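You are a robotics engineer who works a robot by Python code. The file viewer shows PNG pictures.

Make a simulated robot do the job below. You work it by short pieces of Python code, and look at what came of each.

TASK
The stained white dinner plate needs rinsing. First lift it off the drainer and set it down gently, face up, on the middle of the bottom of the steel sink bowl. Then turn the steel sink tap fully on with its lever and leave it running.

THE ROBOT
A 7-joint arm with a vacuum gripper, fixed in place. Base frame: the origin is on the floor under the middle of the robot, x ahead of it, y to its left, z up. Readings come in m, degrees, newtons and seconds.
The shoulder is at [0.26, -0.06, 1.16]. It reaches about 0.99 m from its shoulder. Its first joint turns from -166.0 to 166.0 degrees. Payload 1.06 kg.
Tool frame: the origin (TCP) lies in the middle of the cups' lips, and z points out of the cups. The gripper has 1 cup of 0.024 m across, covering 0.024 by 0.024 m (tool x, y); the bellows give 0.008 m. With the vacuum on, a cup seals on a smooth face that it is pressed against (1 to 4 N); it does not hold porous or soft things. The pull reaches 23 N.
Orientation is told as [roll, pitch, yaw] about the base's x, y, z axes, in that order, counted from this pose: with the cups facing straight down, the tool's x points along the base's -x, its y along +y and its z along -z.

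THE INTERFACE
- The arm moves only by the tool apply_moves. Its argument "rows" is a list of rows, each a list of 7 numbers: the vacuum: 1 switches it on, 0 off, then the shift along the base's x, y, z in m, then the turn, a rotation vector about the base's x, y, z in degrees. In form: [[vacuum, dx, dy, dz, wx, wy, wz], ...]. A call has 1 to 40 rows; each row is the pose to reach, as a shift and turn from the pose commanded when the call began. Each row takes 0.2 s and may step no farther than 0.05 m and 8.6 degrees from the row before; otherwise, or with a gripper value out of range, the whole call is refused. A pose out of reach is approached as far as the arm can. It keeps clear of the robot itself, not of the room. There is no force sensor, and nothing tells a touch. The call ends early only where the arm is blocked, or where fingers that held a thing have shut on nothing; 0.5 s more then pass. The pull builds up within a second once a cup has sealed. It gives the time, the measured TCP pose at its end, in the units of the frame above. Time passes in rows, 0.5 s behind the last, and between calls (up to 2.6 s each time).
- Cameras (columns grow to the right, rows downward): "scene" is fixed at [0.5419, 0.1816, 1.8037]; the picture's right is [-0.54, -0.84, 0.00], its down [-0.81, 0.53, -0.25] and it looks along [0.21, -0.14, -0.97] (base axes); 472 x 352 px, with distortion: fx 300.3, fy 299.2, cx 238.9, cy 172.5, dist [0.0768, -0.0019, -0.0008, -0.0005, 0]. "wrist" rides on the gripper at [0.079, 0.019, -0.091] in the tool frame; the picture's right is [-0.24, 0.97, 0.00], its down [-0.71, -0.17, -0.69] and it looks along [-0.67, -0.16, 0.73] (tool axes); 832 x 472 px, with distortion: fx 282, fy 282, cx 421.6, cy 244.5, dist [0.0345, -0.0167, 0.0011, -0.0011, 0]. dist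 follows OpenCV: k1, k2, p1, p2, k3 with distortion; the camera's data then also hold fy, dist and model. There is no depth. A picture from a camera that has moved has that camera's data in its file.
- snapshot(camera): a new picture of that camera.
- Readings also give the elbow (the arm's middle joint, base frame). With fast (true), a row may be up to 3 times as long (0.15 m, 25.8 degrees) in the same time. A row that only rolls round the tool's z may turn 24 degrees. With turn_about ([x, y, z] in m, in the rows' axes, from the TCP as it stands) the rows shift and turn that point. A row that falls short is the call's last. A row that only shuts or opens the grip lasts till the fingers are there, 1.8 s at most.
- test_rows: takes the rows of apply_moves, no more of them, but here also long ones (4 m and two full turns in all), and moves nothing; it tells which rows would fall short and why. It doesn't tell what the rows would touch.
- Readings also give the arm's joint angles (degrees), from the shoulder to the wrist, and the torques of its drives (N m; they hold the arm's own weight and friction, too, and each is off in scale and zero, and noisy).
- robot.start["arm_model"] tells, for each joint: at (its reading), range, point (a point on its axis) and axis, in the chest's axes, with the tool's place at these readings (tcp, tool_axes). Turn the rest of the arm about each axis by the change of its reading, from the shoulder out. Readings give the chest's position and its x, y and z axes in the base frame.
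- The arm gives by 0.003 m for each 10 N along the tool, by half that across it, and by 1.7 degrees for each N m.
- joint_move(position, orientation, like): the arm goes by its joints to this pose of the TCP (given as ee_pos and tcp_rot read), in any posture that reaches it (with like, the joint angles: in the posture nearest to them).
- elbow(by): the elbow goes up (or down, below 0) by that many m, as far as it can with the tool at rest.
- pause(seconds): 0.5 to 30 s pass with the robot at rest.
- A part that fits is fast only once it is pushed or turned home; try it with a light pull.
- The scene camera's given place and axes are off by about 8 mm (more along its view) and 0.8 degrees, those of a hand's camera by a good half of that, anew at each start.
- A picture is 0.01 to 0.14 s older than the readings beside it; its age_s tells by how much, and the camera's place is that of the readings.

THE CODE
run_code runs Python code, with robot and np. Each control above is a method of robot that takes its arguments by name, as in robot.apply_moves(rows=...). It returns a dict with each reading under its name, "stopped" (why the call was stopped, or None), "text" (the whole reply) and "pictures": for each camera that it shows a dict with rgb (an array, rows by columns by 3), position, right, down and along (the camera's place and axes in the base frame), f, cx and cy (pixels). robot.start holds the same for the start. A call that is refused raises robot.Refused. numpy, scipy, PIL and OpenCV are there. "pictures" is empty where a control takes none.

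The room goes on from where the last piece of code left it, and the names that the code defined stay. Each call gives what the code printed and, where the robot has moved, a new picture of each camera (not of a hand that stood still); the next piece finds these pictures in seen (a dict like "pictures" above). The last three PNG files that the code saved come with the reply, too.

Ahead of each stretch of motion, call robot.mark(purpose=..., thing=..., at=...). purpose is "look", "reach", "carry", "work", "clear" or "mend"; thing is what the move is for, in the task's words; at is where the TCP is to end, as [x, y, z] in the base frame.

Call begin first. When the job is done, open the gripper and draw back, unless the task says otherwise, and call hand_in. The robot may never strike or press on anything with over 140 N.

Request:
begin()

```text
The code runs in /workdir/runs/start0.
t: 0.0
ee_pos: [0.6724, -0.2275, 1.109]
tcp_rot: [0.0, 0.1, 0.0]
joint angles: [12.6, 16.5, -0.9, 119.5, 0.4, 44.0, -13.7]
joint torques: [-0.37, -15.07, -0.19, -5.99, -0.32, 0.04, -0.04]
elbow: [0.4116, -0.0973, 1.5455]
chest position: [0.2605, -0.0013, 1.1596]
chest axes: [[1.0, -0.0002, -0.0011], [0.0002, 1.0, 0.0004], [0.0011, -0.0004, 1.0]]
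at 0 s; pictures: scene, wrist
```

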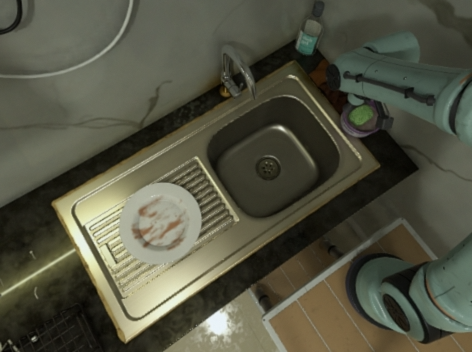

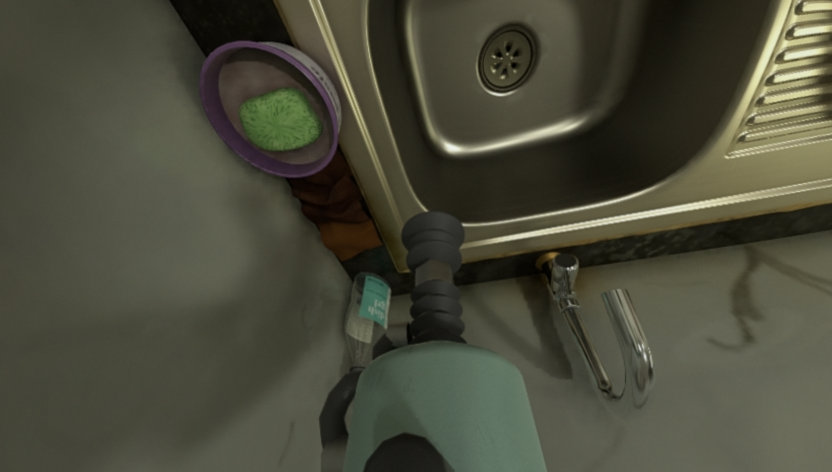

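```python
import cv2, numpy as np
from PIL import Image
S=robot.start
print(S.keys())
for k,v in S.items():
    if k!='pictures': print(k,v)
for c,p in S['pictures'].items():
    print(c,{k:(v if k!='rgb' else v.shape) for k,v in p.items()})
def save(p,name,box=None,s=3,gain=1.0):
    im=p['rgb'] if isinstance(p,dict) else p
    if box: im=im[box[1]:box[3],box[0]:box[2]]
    im=cv2.resize(im,None,fx=s,fy=s,interpolation=cv2.INTER_CUBIC)
    if gain!=1: im=(255*(im/255.)**(1/gain)).astype(np.uint8)
    Image.fromarray(im).save(name)
save(S['pictures']['scene'],'a.png',s=3,gain=1.3)
save(S['pictures']['wrist'],'b.png',s=2,gain=1.3)
```

```text
dict_keys(['stopped', 'text', 't', 'ee_pos', 'tcp_rot', 'joint angles', 'joint torques', 'elbow', 'chest position', 'chest axes', 'pictures', 'arm_model'])
stopped None
text t: 0.0
ee_pos: [0.6724, -0.2275, 1.109]
tcp_rot: [0.0, 0.1, 0.0]
joint angles: [12.6, 16.5, -0.9, 119.5, 0.4, 44.0, -13.7]
joint torques: [-0.37, -15.07, -0.19, -5.99, -0.32, 0.04, -0.04]
elbow: [0.4116, -0.0973, 1.5455]
chest position: [0.2605, -0.0013, 1.1596]
chest axes: [[1.0, -0.0002, -0.0011], [0.0002, 1.0, 0.0004], [0.0011, -0.0004, 1.0]]
t 0.0
ee_pos [0.6724, -0.2275, 1.109]
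tcp_rot [0.0, 0.1, 0.0]
joint angles [12.6, 16.5, -0.9, 119.5, 0.4, 44.0, -13.7]
joint torques [-0.37, -15.07, -0.19, -5.99, -0.32, 0.04, -0.04]
elbow [0.4116, -0.0973, 1.5455]
chest position [0.2605, -0.0013, 1.1596]
chest axes [[1.0, -0.0002, -0.0011], [0.0002, 1.0, 0.0004], [0.0011, -0.0004, 1.0]]
arm_model {'at': [12.58, 16.5, -0.9, 119.55, 0.37, 43.95, -13.7], 'range': [[-164.0, 164.0], [-84.0, 118.0], [-147.0, 147.0], [2.0, 147.0], [-164.0, 164.0], [-115.0, 115.0], [-172.0, 172.0]], 'point': [[-0.0011, -0.0596, -0.1494], [-0.0012, -0.0595, 0.0006], [0.033, -0.0671, 0.1196], [0.1498, -0.0938, 0.3859], [0.2567, -0.1196, 0.3291], [0.4088, -0.2269, 0.1498], [0.4089, -0.2269, 0.0798]], 'axis': [[0.0011, -0.0004, -1.0], [0.2179, 0.976, -0.0002], [0.2762, -0.0615, 0.9591], [0.2326, 0.9726, -0.0047], [0.675, -0.1649, -0.7191], [0.2371, 0.9715, -0.0002], [0.001, -0.0004, -1.0]], 'slides': [False, False, False, False, False, False, False], 'tcp': [0.409, -0.2269, -0.0482], 'tool_axes': [[-1.0, 0.0002, -0.001], [0.0002, 1.0, -0.0004], [0.001, -0.0004, -1.0]]}
scene {'position': array([0.5419, 0.1816, 1.8037]), 'right': array([-0.5439, -0.8391,  0.    ]), 'down': array([-0.8127,  0.5268, -0.2492]), 'along': array([ 0.2091, -0.1355, -0.9685]), 'f': 300.3, 'cx': 238.9, 'cy': 172.5, 'fy': 299.2, 'dist': array([ 0.0768, -0.0019, -0.0008, -0.0005,  0.    ]), 'model': 'radial', 'age_s': 0.08, 'rgb': (352, 472, 3)}
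wrist {'position': array([ 0.5924, -0.2082,  1.2005]), 'right': array([0.2365, 0.9717, 0.002 ]), 'down': array([ 0.7089, -0.1739,  0.6836]), 'along': array([ 0.6644, -0.1603, -0.7299]), 'f': 282.0, 'cx': 421.6, 'cy': 244.5, 'fy': 282.0, 'dist': array([ 0.0345, -0.0167,  0.0011, -0.0011,  0.    ]), 'model': 'radial', 'age_s': 0.037, 'rgb': (472, 832, 3)}
at 0 s; pictures: a.png, b.png
```

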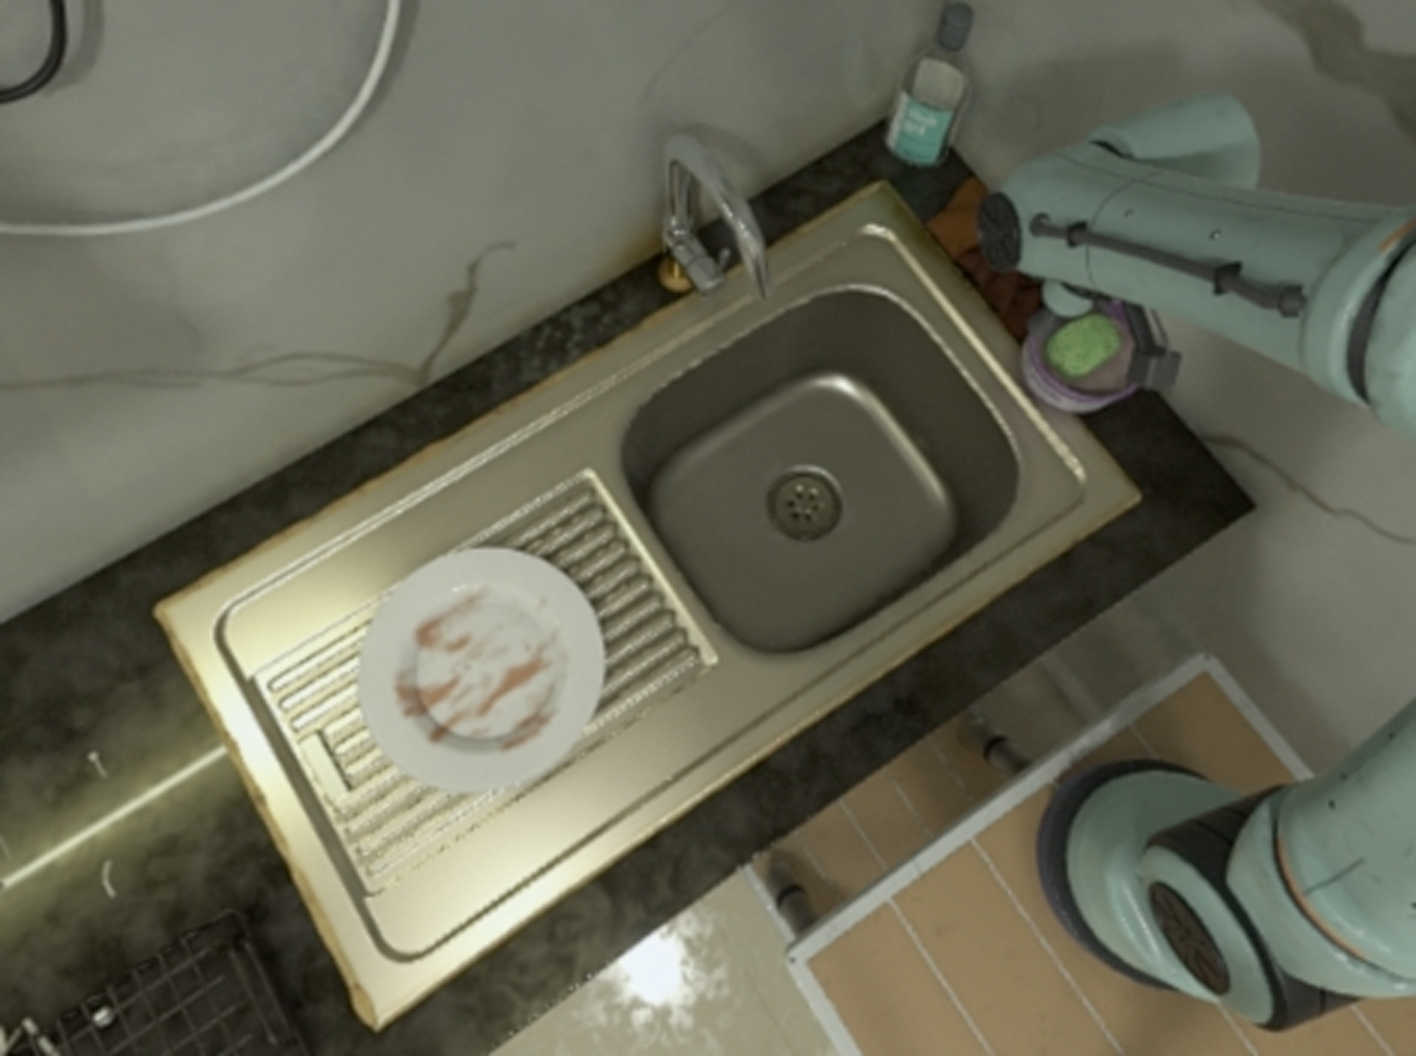

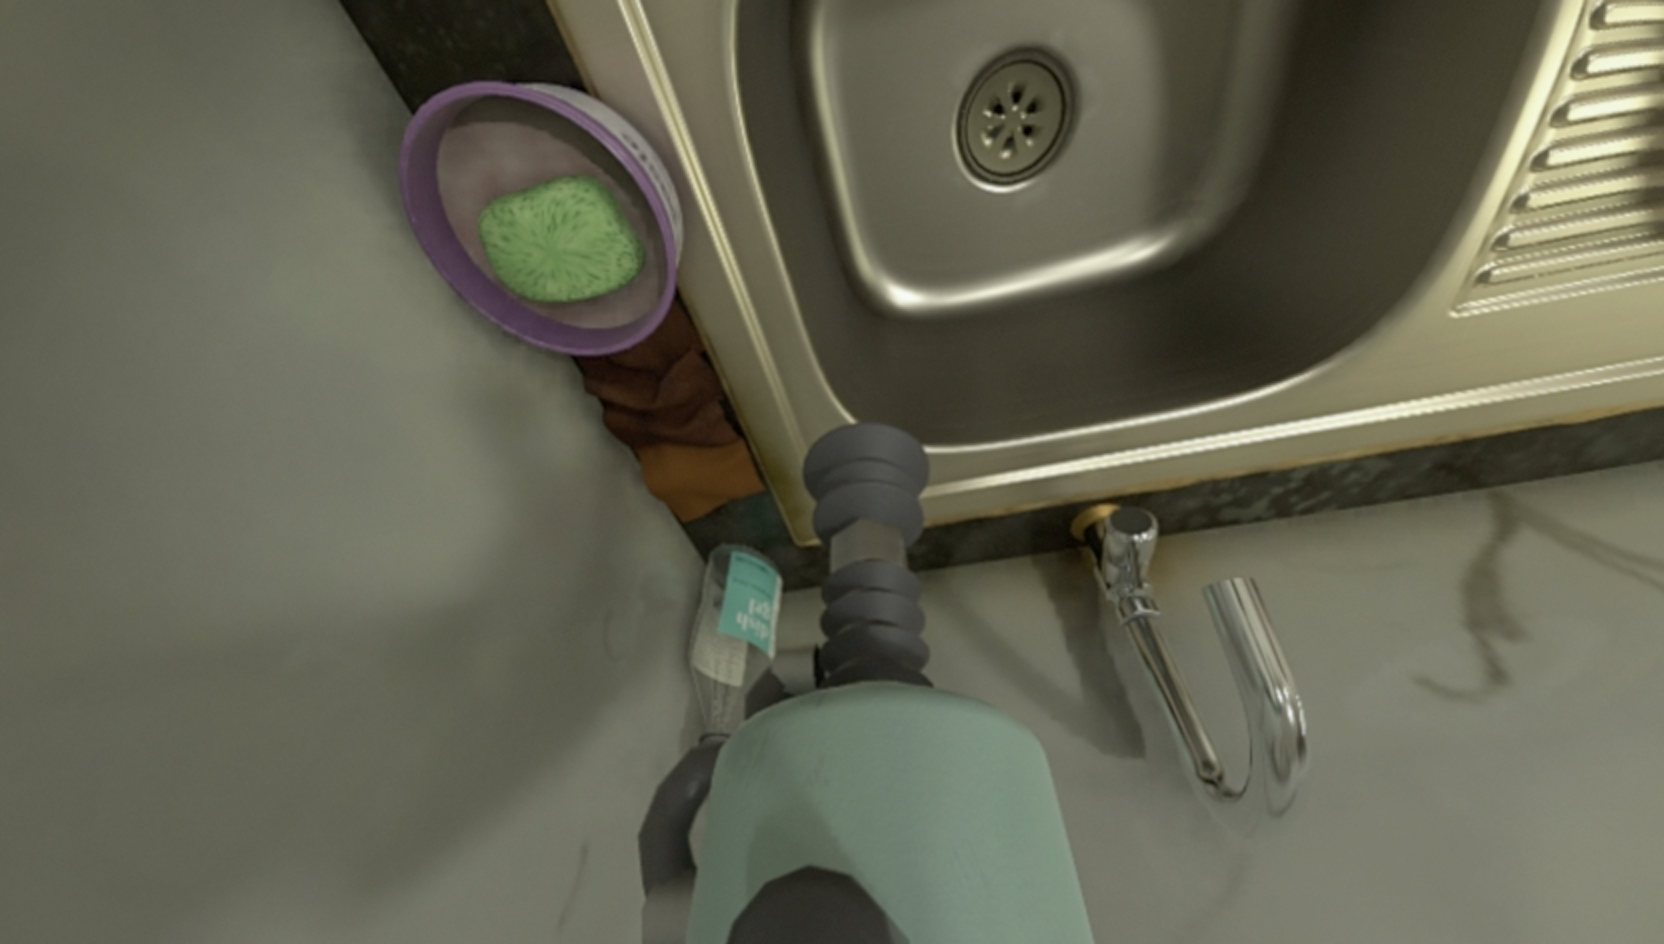

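```python
sc0=S['pictures']['scene']; wr0=S['pictures']['wrist']
def ray(p,u,v):
    K=np.array([[p['f'],0,p['cx']],[0,p['fy'],p['cy']],[0,0,1]])
    x,y=cv2.undistortPointsIter(np.array([[[u,v]]],float),K,np.array(p['dist']),None,None,(3,50,1e-9))[0,0]
    d=p['right']*x+p['down']*y+p['along']
    return np.array(p['position']),d/np.linalg.norm(d)
def proj(p,X):
    X=np.atleast_2d(np.array(X,float))-p['position']
    P=np.stack([X@p['right'],X@p['down'],X@p['along']],1)
    K=np.array([[p['f'],0,p['cx']],[0,p['fy'],p['cy']],[0,0,1]])
    return cv2.projectPoints(P,np.zeros(3),np.zeros(3),K,np.array(p['dist']))[0][:,0]
def tri(*obs):
    A=np.zeros((3,3));b=np.zeros(3);R=[]
    for p,u,v in obs:
        o,d=ray(p,u,v);M=np.eye(3)-np.outer(d,d);A+=M;b+=M@o;R.append((o,M))
    X=np.linalg.solve(A,b)
    return X.round(4),[round(float(np.linalg.norm(M@(X-o))),4) for o,M in R]
def onz(p,u,v,z):
    o,d=ray(p,u,v);return o+d*(z-o[2])/d[2]
def avg(cam,n=8):
    ps=[robot.snapshot(camera=cam)['pictures'][cam] for i in range(n)]
    p=dict(ps[0]);p['rgb']=np.mean([q['rgb'] for q in ps],0).round().astype(np.uint8);return p
scA=avg('scene');wrA=avg('wrist')
save(scA,'a.png',box=(200,30,290,120),s=10,gain=1.3)
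save(wrA,'b.png',box=(510,230,690,430),s=6,gain=1.3)
f=lambda u,v,s:((u+.5)/s-.5,(v+.5)/s-.5)
print('drain',tri((sc0,*f(803,502,3)),(wr0,*f(1013,119,2))))
print('corner',tri((sc0,*f(884,180,3)),(wr0,*f(797,545,2))))
print('spout',tri((sc0,*f(760,292,3)),(wr0,*f(1228,583,2))))
print('drainer corner',tri((sc0,*f(590,470,3)),(wr0,*f(1452,316,2))))
print('sponge',tri((sc0,*f(1082,345,3)),(wr0,*f(556,243,2))))
```

```text
drain (array([ 0.7398, -0.0908,  0.6254]), [0.013, 0.013])
corner (array([ 1.0027, -0.3583,  0.8219]), [0.0028, 0.0028])
spout (array([ 0.8696, -0.077 ,  1.0246]), [0.0068, 0.0068])
drainer corner (array([0.8637, 0.1392, 0.8496]), [0.0078, 0.0078])
sponge (array([ 0.714 , -0.4962,  0.6977]), [0.007, 0.007])
at 0 s; pictures: a.png, b.png
```

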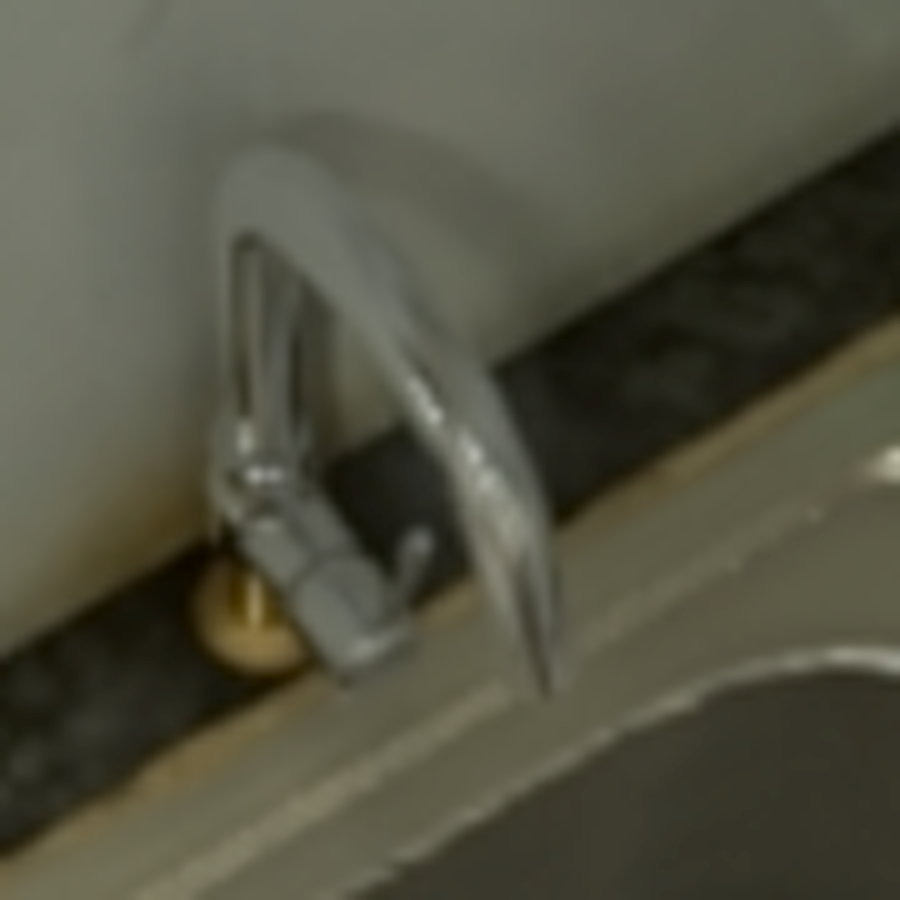

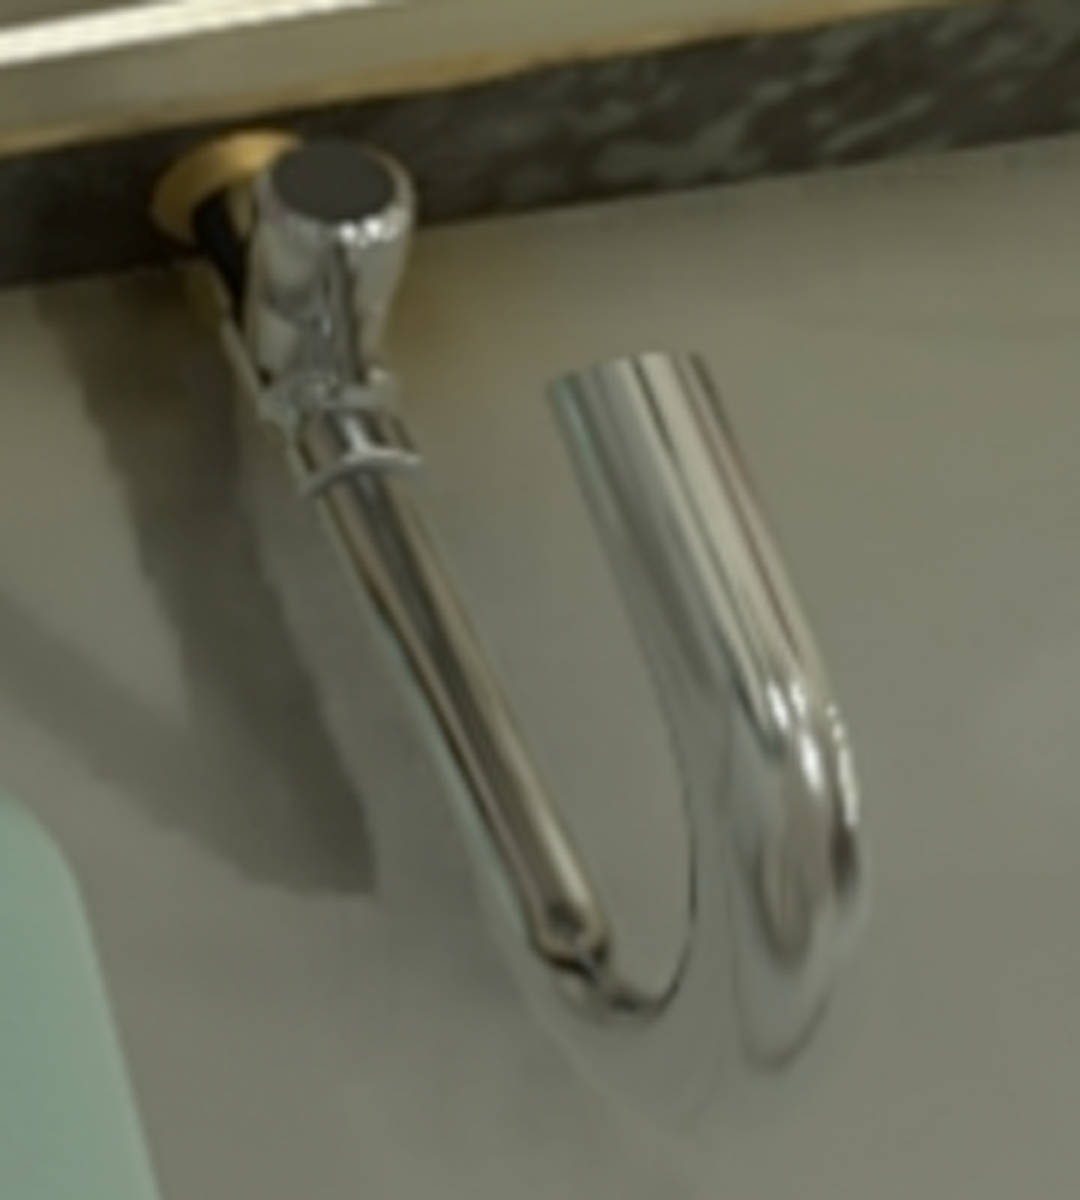

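```python
for z in (0.82,0.85,0.88):
    print(z,'plate',onz(scA,*f(482,670,3),z).round(3),'dia',np.linalg.norm(onz(scA,*f(358,670,3),z)-onz(scA,*f(606,670,3),z)).round(3))
    for n,(u,v) in dict(c1=(884,180),c2=(1142,497),c3=(377,1029),c4=(155,610),tap=(678,275)).items(): print('  ',n,onz(scA,*f(u,v,3),z).round(3))
    print('  wrist c1',onz(wrA,*f(797,545,2),z).round(3),'tap',onz(wrA,*f(1098,525,2),z).round(3))
print([m for m in dir(robot) if not m.startswith('_')])
save(scA,'a.png',box=(100,165,220,285),s=8,gain=1.0)
save(scA,'b.png',box=(300,10,472,160),s=6,gain=1.3)
```

```text
0.82 plate [0.75  0.348 0.82 ] dia 0.263
   c1 [ 1.005 -0.362  0.82 ]
   c2 [ 0.517 -0.367  0.82 ]
   c3 [0.507 0.592 0.82 ]
   c4 [0.996 0.603 0.82 ]
   tap [ 1.035 -0.081  0.82 ]
  wrist c1 [ 1.003 -0.356  0.82 ] tap [ 1.044 -0.061  0.82 ]
0.85 plate [0.744 0.343 0.85 ] dia 0.255
   c1 [ 0.991 -0.346  0.85 ]
   c2 [ 0.518 -0.35   0.85 ]
   c3 [0.508 0.58  0.85 ]
   c4 [0.982 0.591 0.85 ]
   tap [ 1.02  -0.073  0.85 ]
  wrist c1 [ 0.97  -0.344  0.85 ] tap [ 1.008 -0.073  0.85 ]
0.88 plate [0.738 0.338 0.88 ] dia 0.247
   c1 [ 0.977 -0.329  0.88 ]
   c2 [ 0.519 -0.334  0.88 ]
   c3 [0.509 0.567 0.88 ]
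   c4 [0.968 0.578 0.88 ]
   tap [ 1.005 -0.065  0.88 ]
  wrist c1 [ 0.938 -0.333  0.88 ] tap [ 0.973 -0.085  0.88 ]
['Refused', 'start']
at 0 s; pictures: a.png, b.png
```

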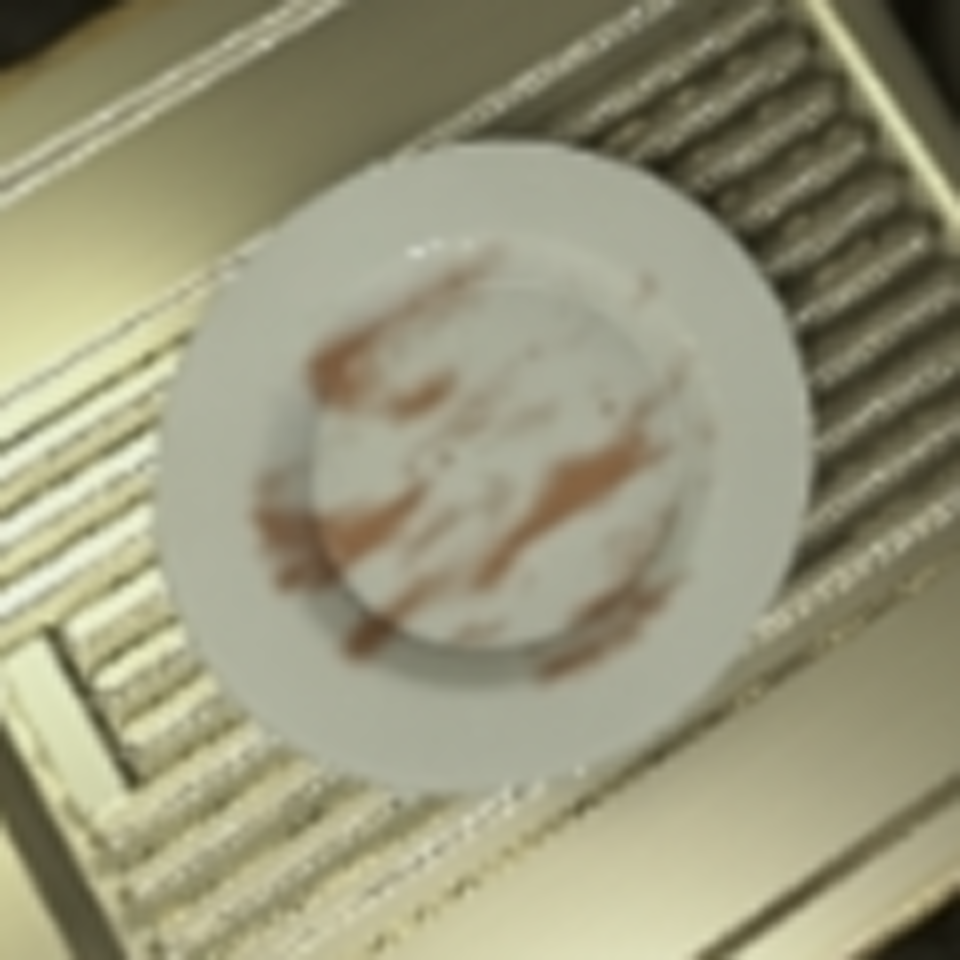

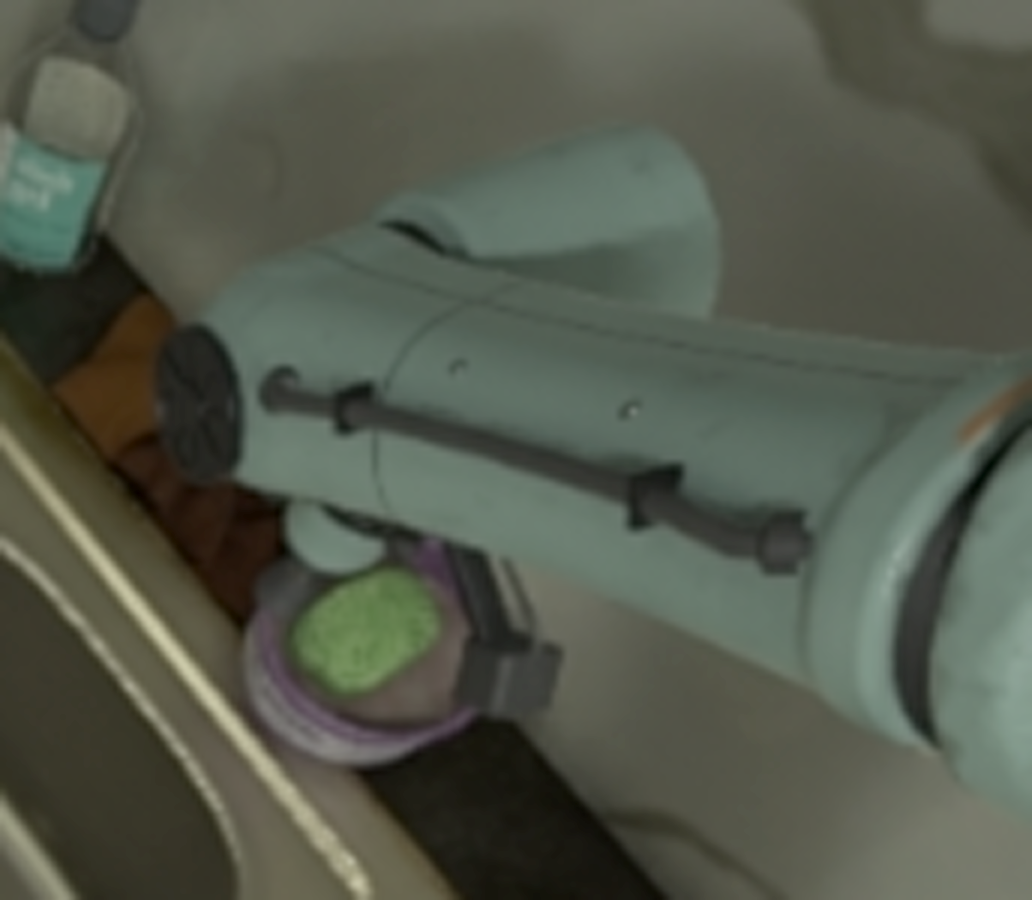

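```python
from scipy.spatial.transform import Rotation as Rot
cmd=np.array(S['ee_pos'],float)
def prof(n): 
    t=np.arange(1,n+1)/n; return 0.5-0.5*np.cos(np.pi*t)
def go(T,vac,n=None,step=0.04):
    global cmd
    d=np.array(T,float)-cmd
    if n is None: n=max(2,int(np.ceil(np.linalg.norm(d)*np.pi/2/step)))
    r=robot.apply_moves(rows=[[vac,*(d*s).tolist(),0,0,0] for s in prof(n)])
    cmd=np.array(T,float) if not r['stopped'] else np.array(r['ee_pos'])
    print(r['text']);return r
robot.mark(purpose='reach',thing='stained white dinner plate',at=[0.745,0.343,0.85])
r=go([0.70,-0.01,1.07],0)
wrB=avg('wrist');scB=avg('scene')
save(wrB,'a.png',s=2,gain=1.3)
```

```text
t: 3.0
ee_pos: [0.6981, -0.0098, 1.0715]
tcp_rot: [0.0, 0.1, 0.0]
joint angles: [-11.6, 19.6, 4.5, 122.6, -2.4, 37.9, 17.8]
joint torques: [-0.82, -15.74, 0.14, -5.4, -0.3, 0.03, -0.03]
elbow: [0.4308, -0.0209, 1.5366]
joints allow a turn about the tool's z of: [220.0, -250.0]
chest position: [0.2605, -0.0008, 1.1596]
chest axes: [[1.0, 0.0, -0.001], [0.0, 1.0, 0.0001], [0.001, -0.0001, 1.0]]
at 3 s; pictures: scene, wrist, a.png
```

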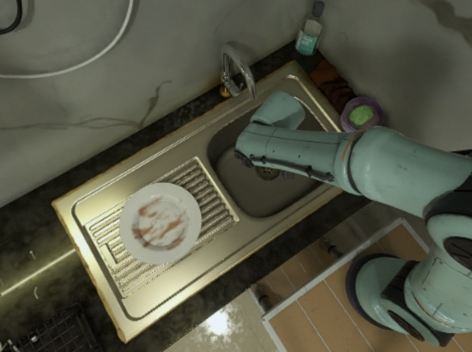

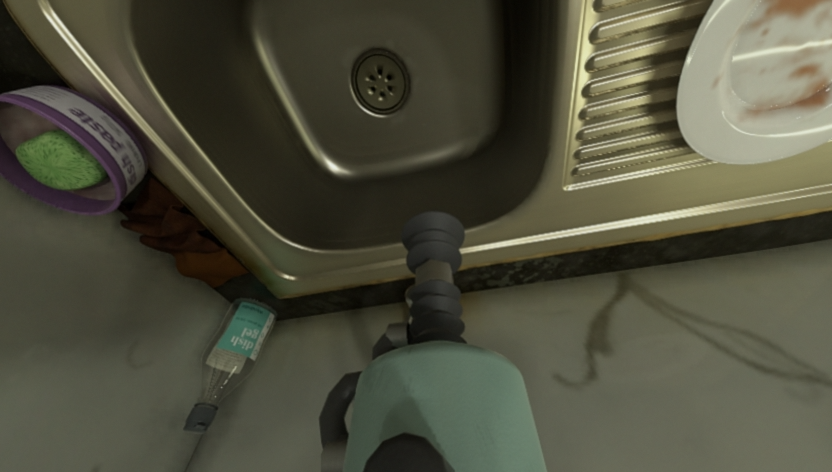

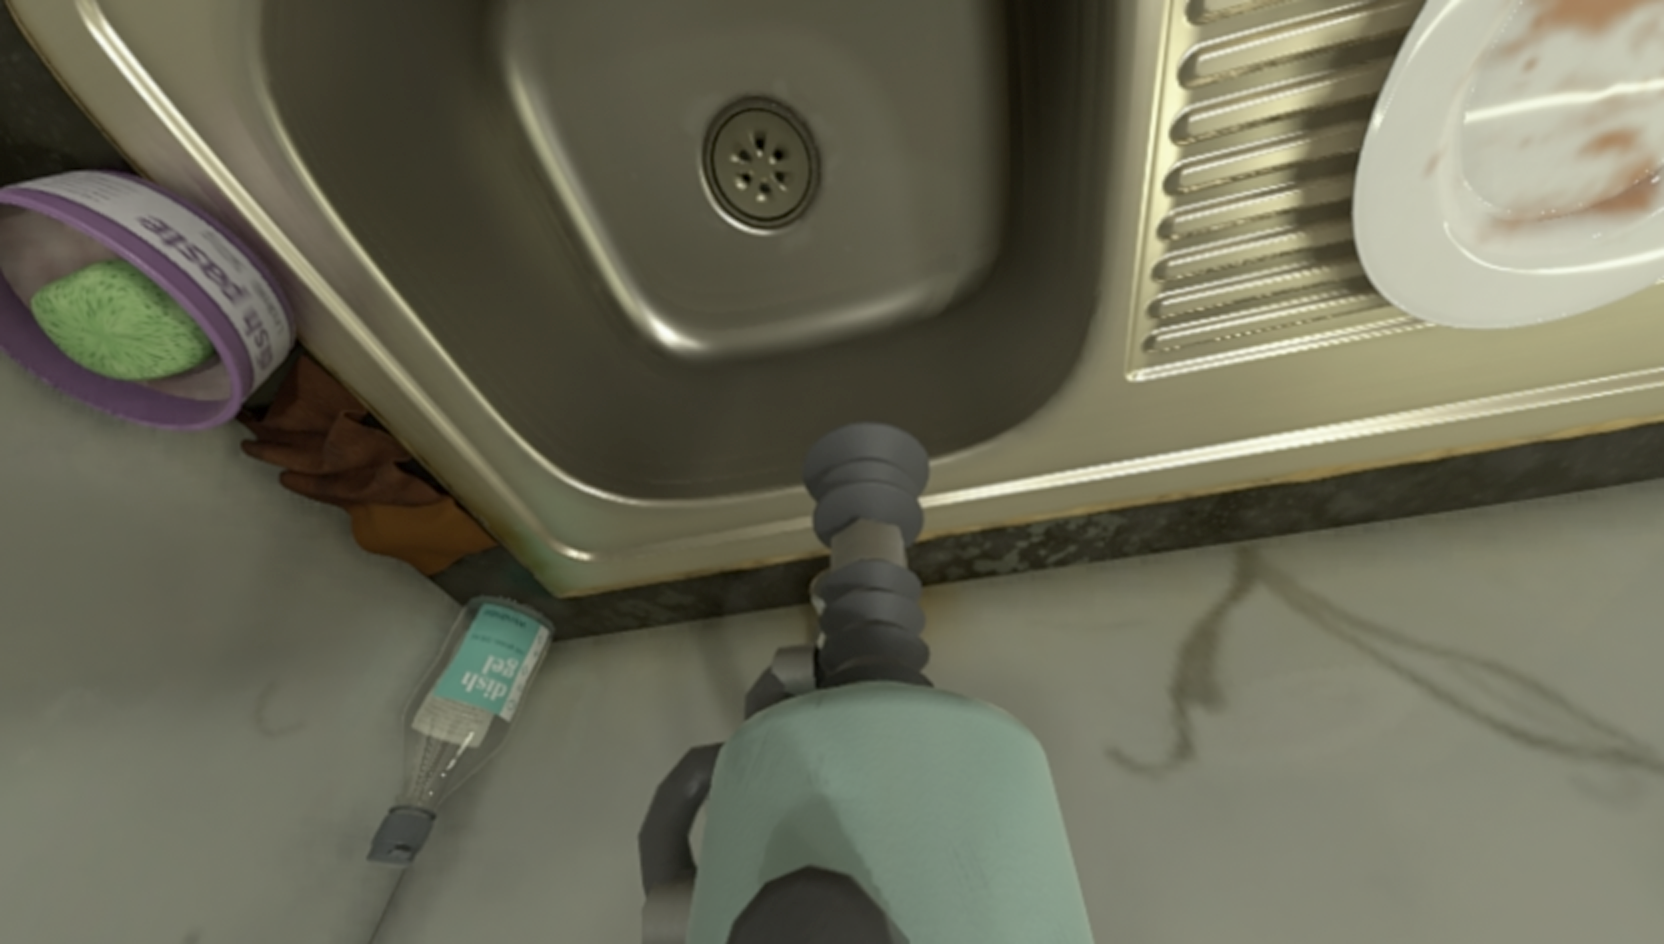

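```python
print('drain',tri((wrB,*f(761,165,2)),(wr0,*f(1013,119,2))))
print('corner',tri((wrB,*f(560,598,2)),(wr0,*f(797,545,2))))
print('drainer corner',tri((wrB,*f(1128,380,2)),(wr0,*f(1452,316,2))))
r=go([0.725,0.20,1.02],0)
wrC=avg('wrist');scC=avg('scene')
save(wrC,'a.png',s=2,gain=1.3)
```

```text
drain (array([ 0.7272, -0.0891,  0.6225]), [0.0, 0.0])
corner (array([ 0.9736, -0.3452,  0.849 ]), [0.0016, 0.0016])
drainer corner (array([0.8559, 0.1412, 0.8475]), [0.0005, 0.0005])
t: 5.3
ee_pos: [0.7231, 0.2011, 1.0222]
tcp_rot: [0.0, 0.1, 0.0]
joint angles: [-31.9, 33.6, 6.3, 108.0, -5.5, 38.7, 41.4]
joint torques: [-0.06, -20.64, 0.66, -5.5, -0.26, 0.11, -0.11]
elbow: [0.4786, 0.0828, 1.4836]
joints allow a turn about the tool's z of: [180.0, -260.0]
chest position: [0.2617, 0.0003, 1.1598]
chest axes: [[1.0, 0.0001, -0.0011], [-0.0001, 1.0, -0.0003], [0.0011, 0.0003, 1.0]]
at 5 s; pictures: scene, wrist, a.png
```

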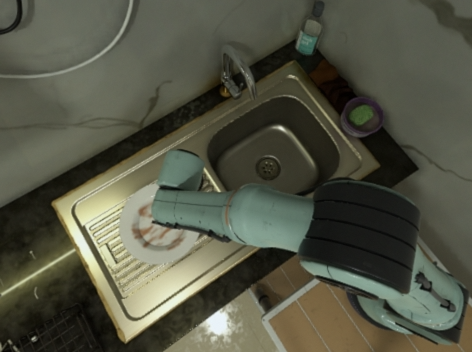

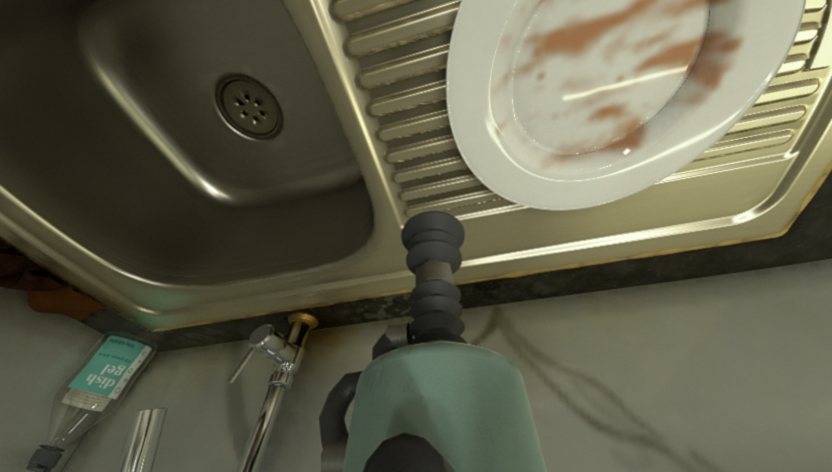

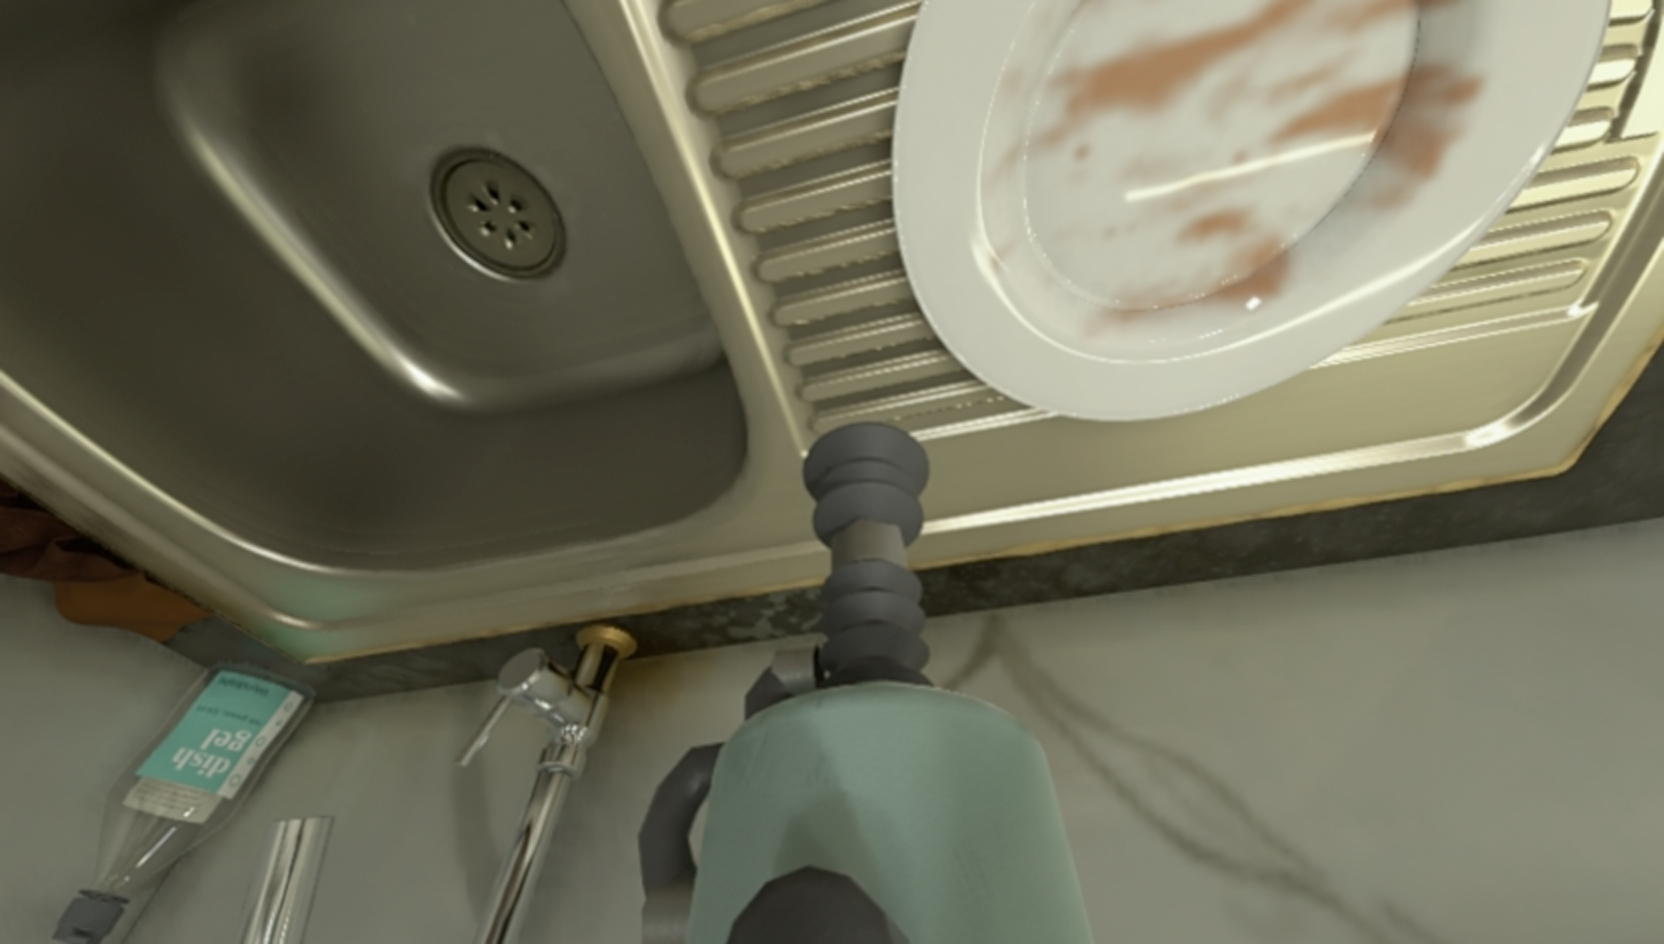

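```python
def rect(p,z,x0,x1,y0,y1,res=0.001):
    xs=np.arange(x1,x0,-res);ys=np.arange(y1,y0,-res)
    X,Y=np.meshgrid(xs,ys,indexing='ij')
    P=np.stack([X.ravel(),Y.ravel(),np.full(X.size,z)],1)
    uv=proj(p,P).reshape(*X.shape,2).astype(np.float32)
    Q=P-p['position'];c=(Q@p['along'])/np.linalg.norm(Q,axis=1)
    uv[(c<0.45).reshape(X.shape)]=-10
    return cv2.remap(p['rgb'],uv[...,0],uv[...,1],cv2.INTER_CUBIC)
save(np.hstack([rect(p,0.6225,0.667,0.787,-0.149,-0.029,0.0003) for p in (wrA,wrB,wrC,scA)]),'a.png',s=1,gain=1.3)
save(np.hstack([rect(p,0.853,0.59,0.89,0.19,0.49,0.0005) for p in (wrB,wrC,scA)]),'b.png',s=1,gain=0.8)
save(wrC,'c.png',box=(210,295,340,405),s=9,gain=1.3)
```

```text
at 5 s; pictures: a.png, b.png, c.png
```

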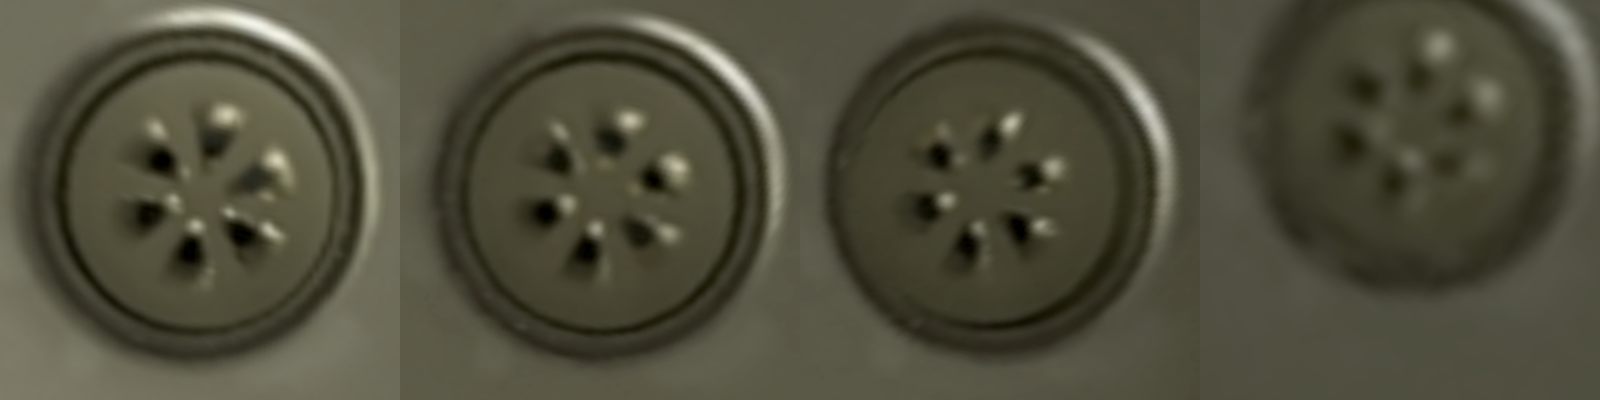

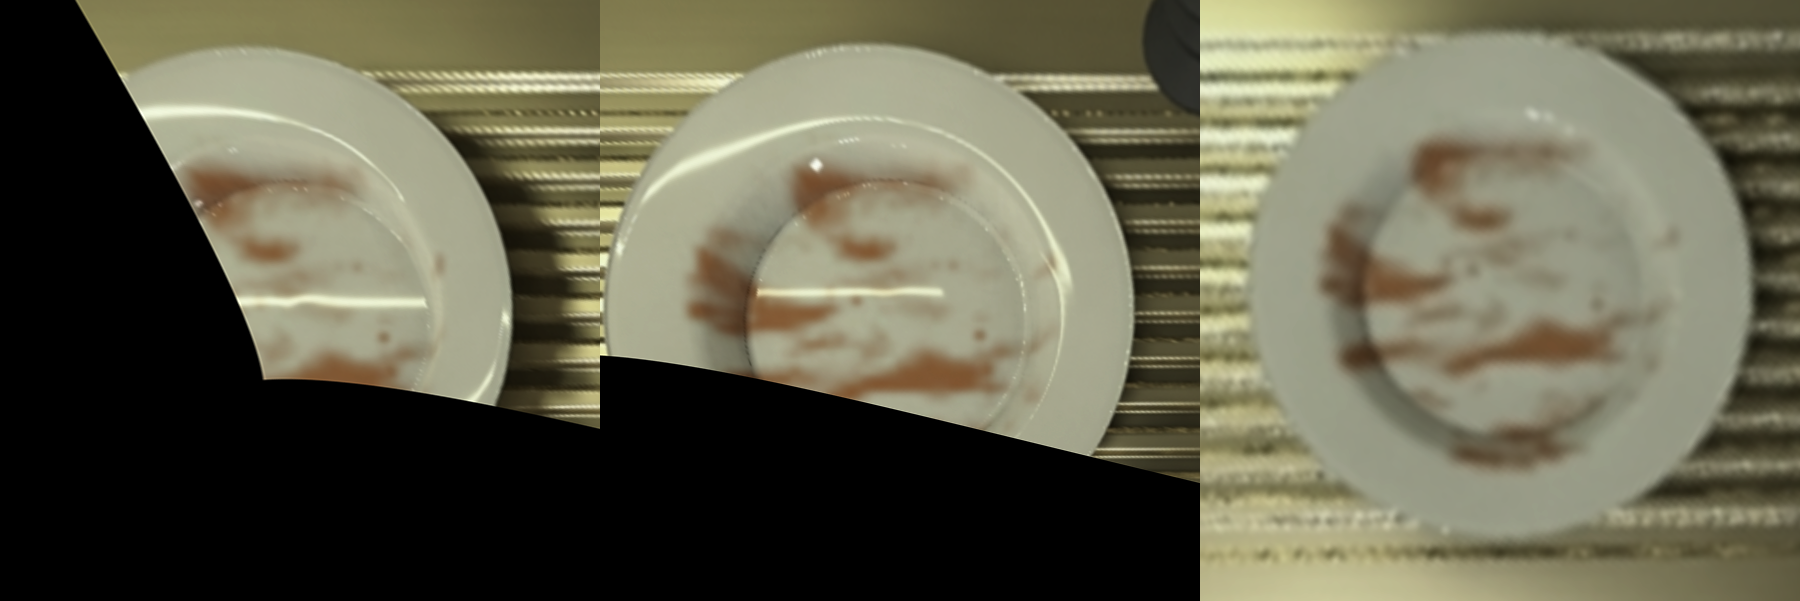

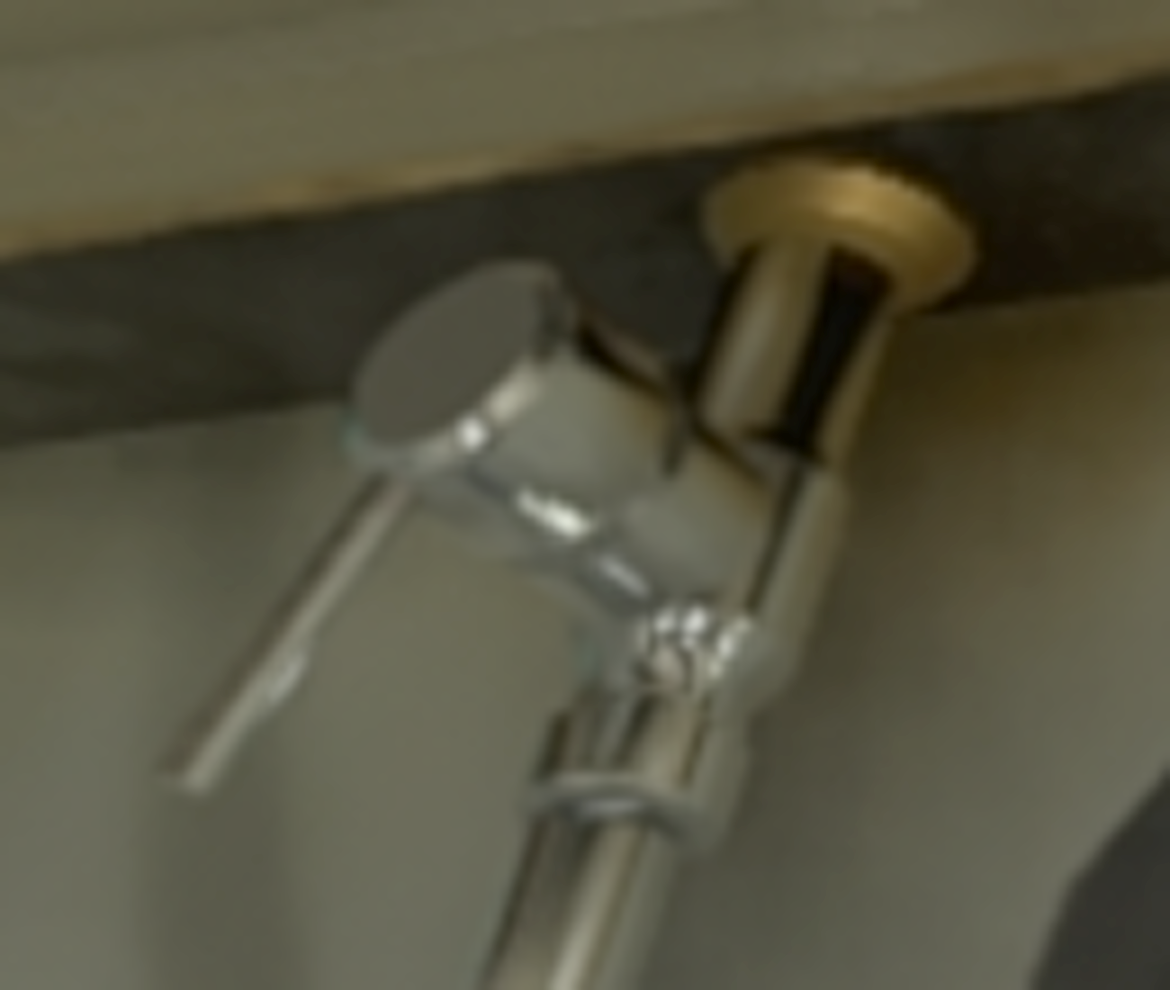

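```python
from scipy.optimize import least_squares
def unrect(p,z,x1,y1,res,c,r): return tuple(proj(p,[x1-r*res,y1-c*res,z])[0])
D=lambda p,c,r:(p,*unrect(p,0.6225,0.787,-0.029,0.0003,c,r))
Pp=lambda p,c,r:(p,*unrect(p,0.853,0.89,0.49,0.0005,c,r))
def Z(p,box,s,u,v): return (p,box[0]+(u+.5)/s-.5,box[1]+(v+.5)/s-.5)
W=lambda p,u,v:(p,*f(u,v,2)); SC=lambda u,v:(scA,*f(u,v,3))
obs=dict(
 drain=[D(wrA,205,190),D(wrB,206,190),D(wrC,188,187),D(scA,212,121)],
 s1=[Pp(wrB,384,337),Pp(wrC,380,334),Pp(scA,397,302)],
 s2=[Pp(wrB,357,267),Pp(wrC,352,265),Pp(scA,372,235)],
 blob=[Pp(wrB,268,250),Pp(wrC,265,248),Pp(scA,281,217)],
 s3=[Pp(wrC,256,301),Pp(scA,272,269)],
 c1=[W(wrA,797,545),W(wrB,560,598),W(wrC,305,662),SC(884,180)],
 c4=[W(wrC,1566,470),SC(155,610)],
 vein=[W(wrA,1418,682),W(wrB,1108,753),SC(514,244)],
 knob=[Z(wrA,(510,230),6,333,183),Z(wrC,(210,295),9,447,355)],
 spout=[Z(wrA,(510,230),6,625,365),W(wrC,303,820)],
 dc=[W(wrA,1452,316),W(wrB,1128,380),SC(590,470)],
)
for k,o in obs.items(): print(k,tri(*[q for q in o if q[0] is not scA]) if sum(q[0] is not scA for q in o)>1 else '')
# cup overlay
tcpC=np.array(r['ee_pos'])
im=cv2.resize(wrC['rgb'][195:365,370:500],None,fx=7,fy=7,interpolation=cv2.INTER_CUBIC)
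im=(255*(im/255.)**(1/1.4)).astype(np.uint8)
a=np.linspace(0,2*np.pi,60)
for q in proj(wrC,tcpC+np.stack([.012*np.cos(a),.012*np.sin(a),0*a],1)):
    cv2.circle(im,(int((q[0]-370+.5)*7),int((q[1]-195+.5)*7)),2,(255,0,0),-1)
save(im,'a.png',s=1)
```

```text
drain (array([ 0.7316, -0.0902,  0.6163]), [0.001, 0.0018, 0.001])
s1 (array([0.7232, 0.3009, 0.85  ]), [0.0007, 0.0007])
s2 (array([0.7587, 0.3153, 0.8492]), [0.0005, 0.0005])
blob (array([0.7665, 0.3585, 0.851 ]), [0.0005, 0.0005])
s3 
c1 (array([ 0.9765, -0.347 ,  0.8459]), [0.0014, 0.0022, 0.001])
c4 
vein (array([1.0413, 0.0899, 1.0043]), [0.0005, 0.0005])
knob (array([ 0.9345, -0.0745,  0.9127]), [0.0001, 0.0001])
spout (array([ 0.859 , -0.0756,  1.0254]), [0.0007, 0.0007])
dc (array([0.8559, 0.1412, 0.8475]), [0.0005, 0.0005])
at 5 s; pictures: a.png
```

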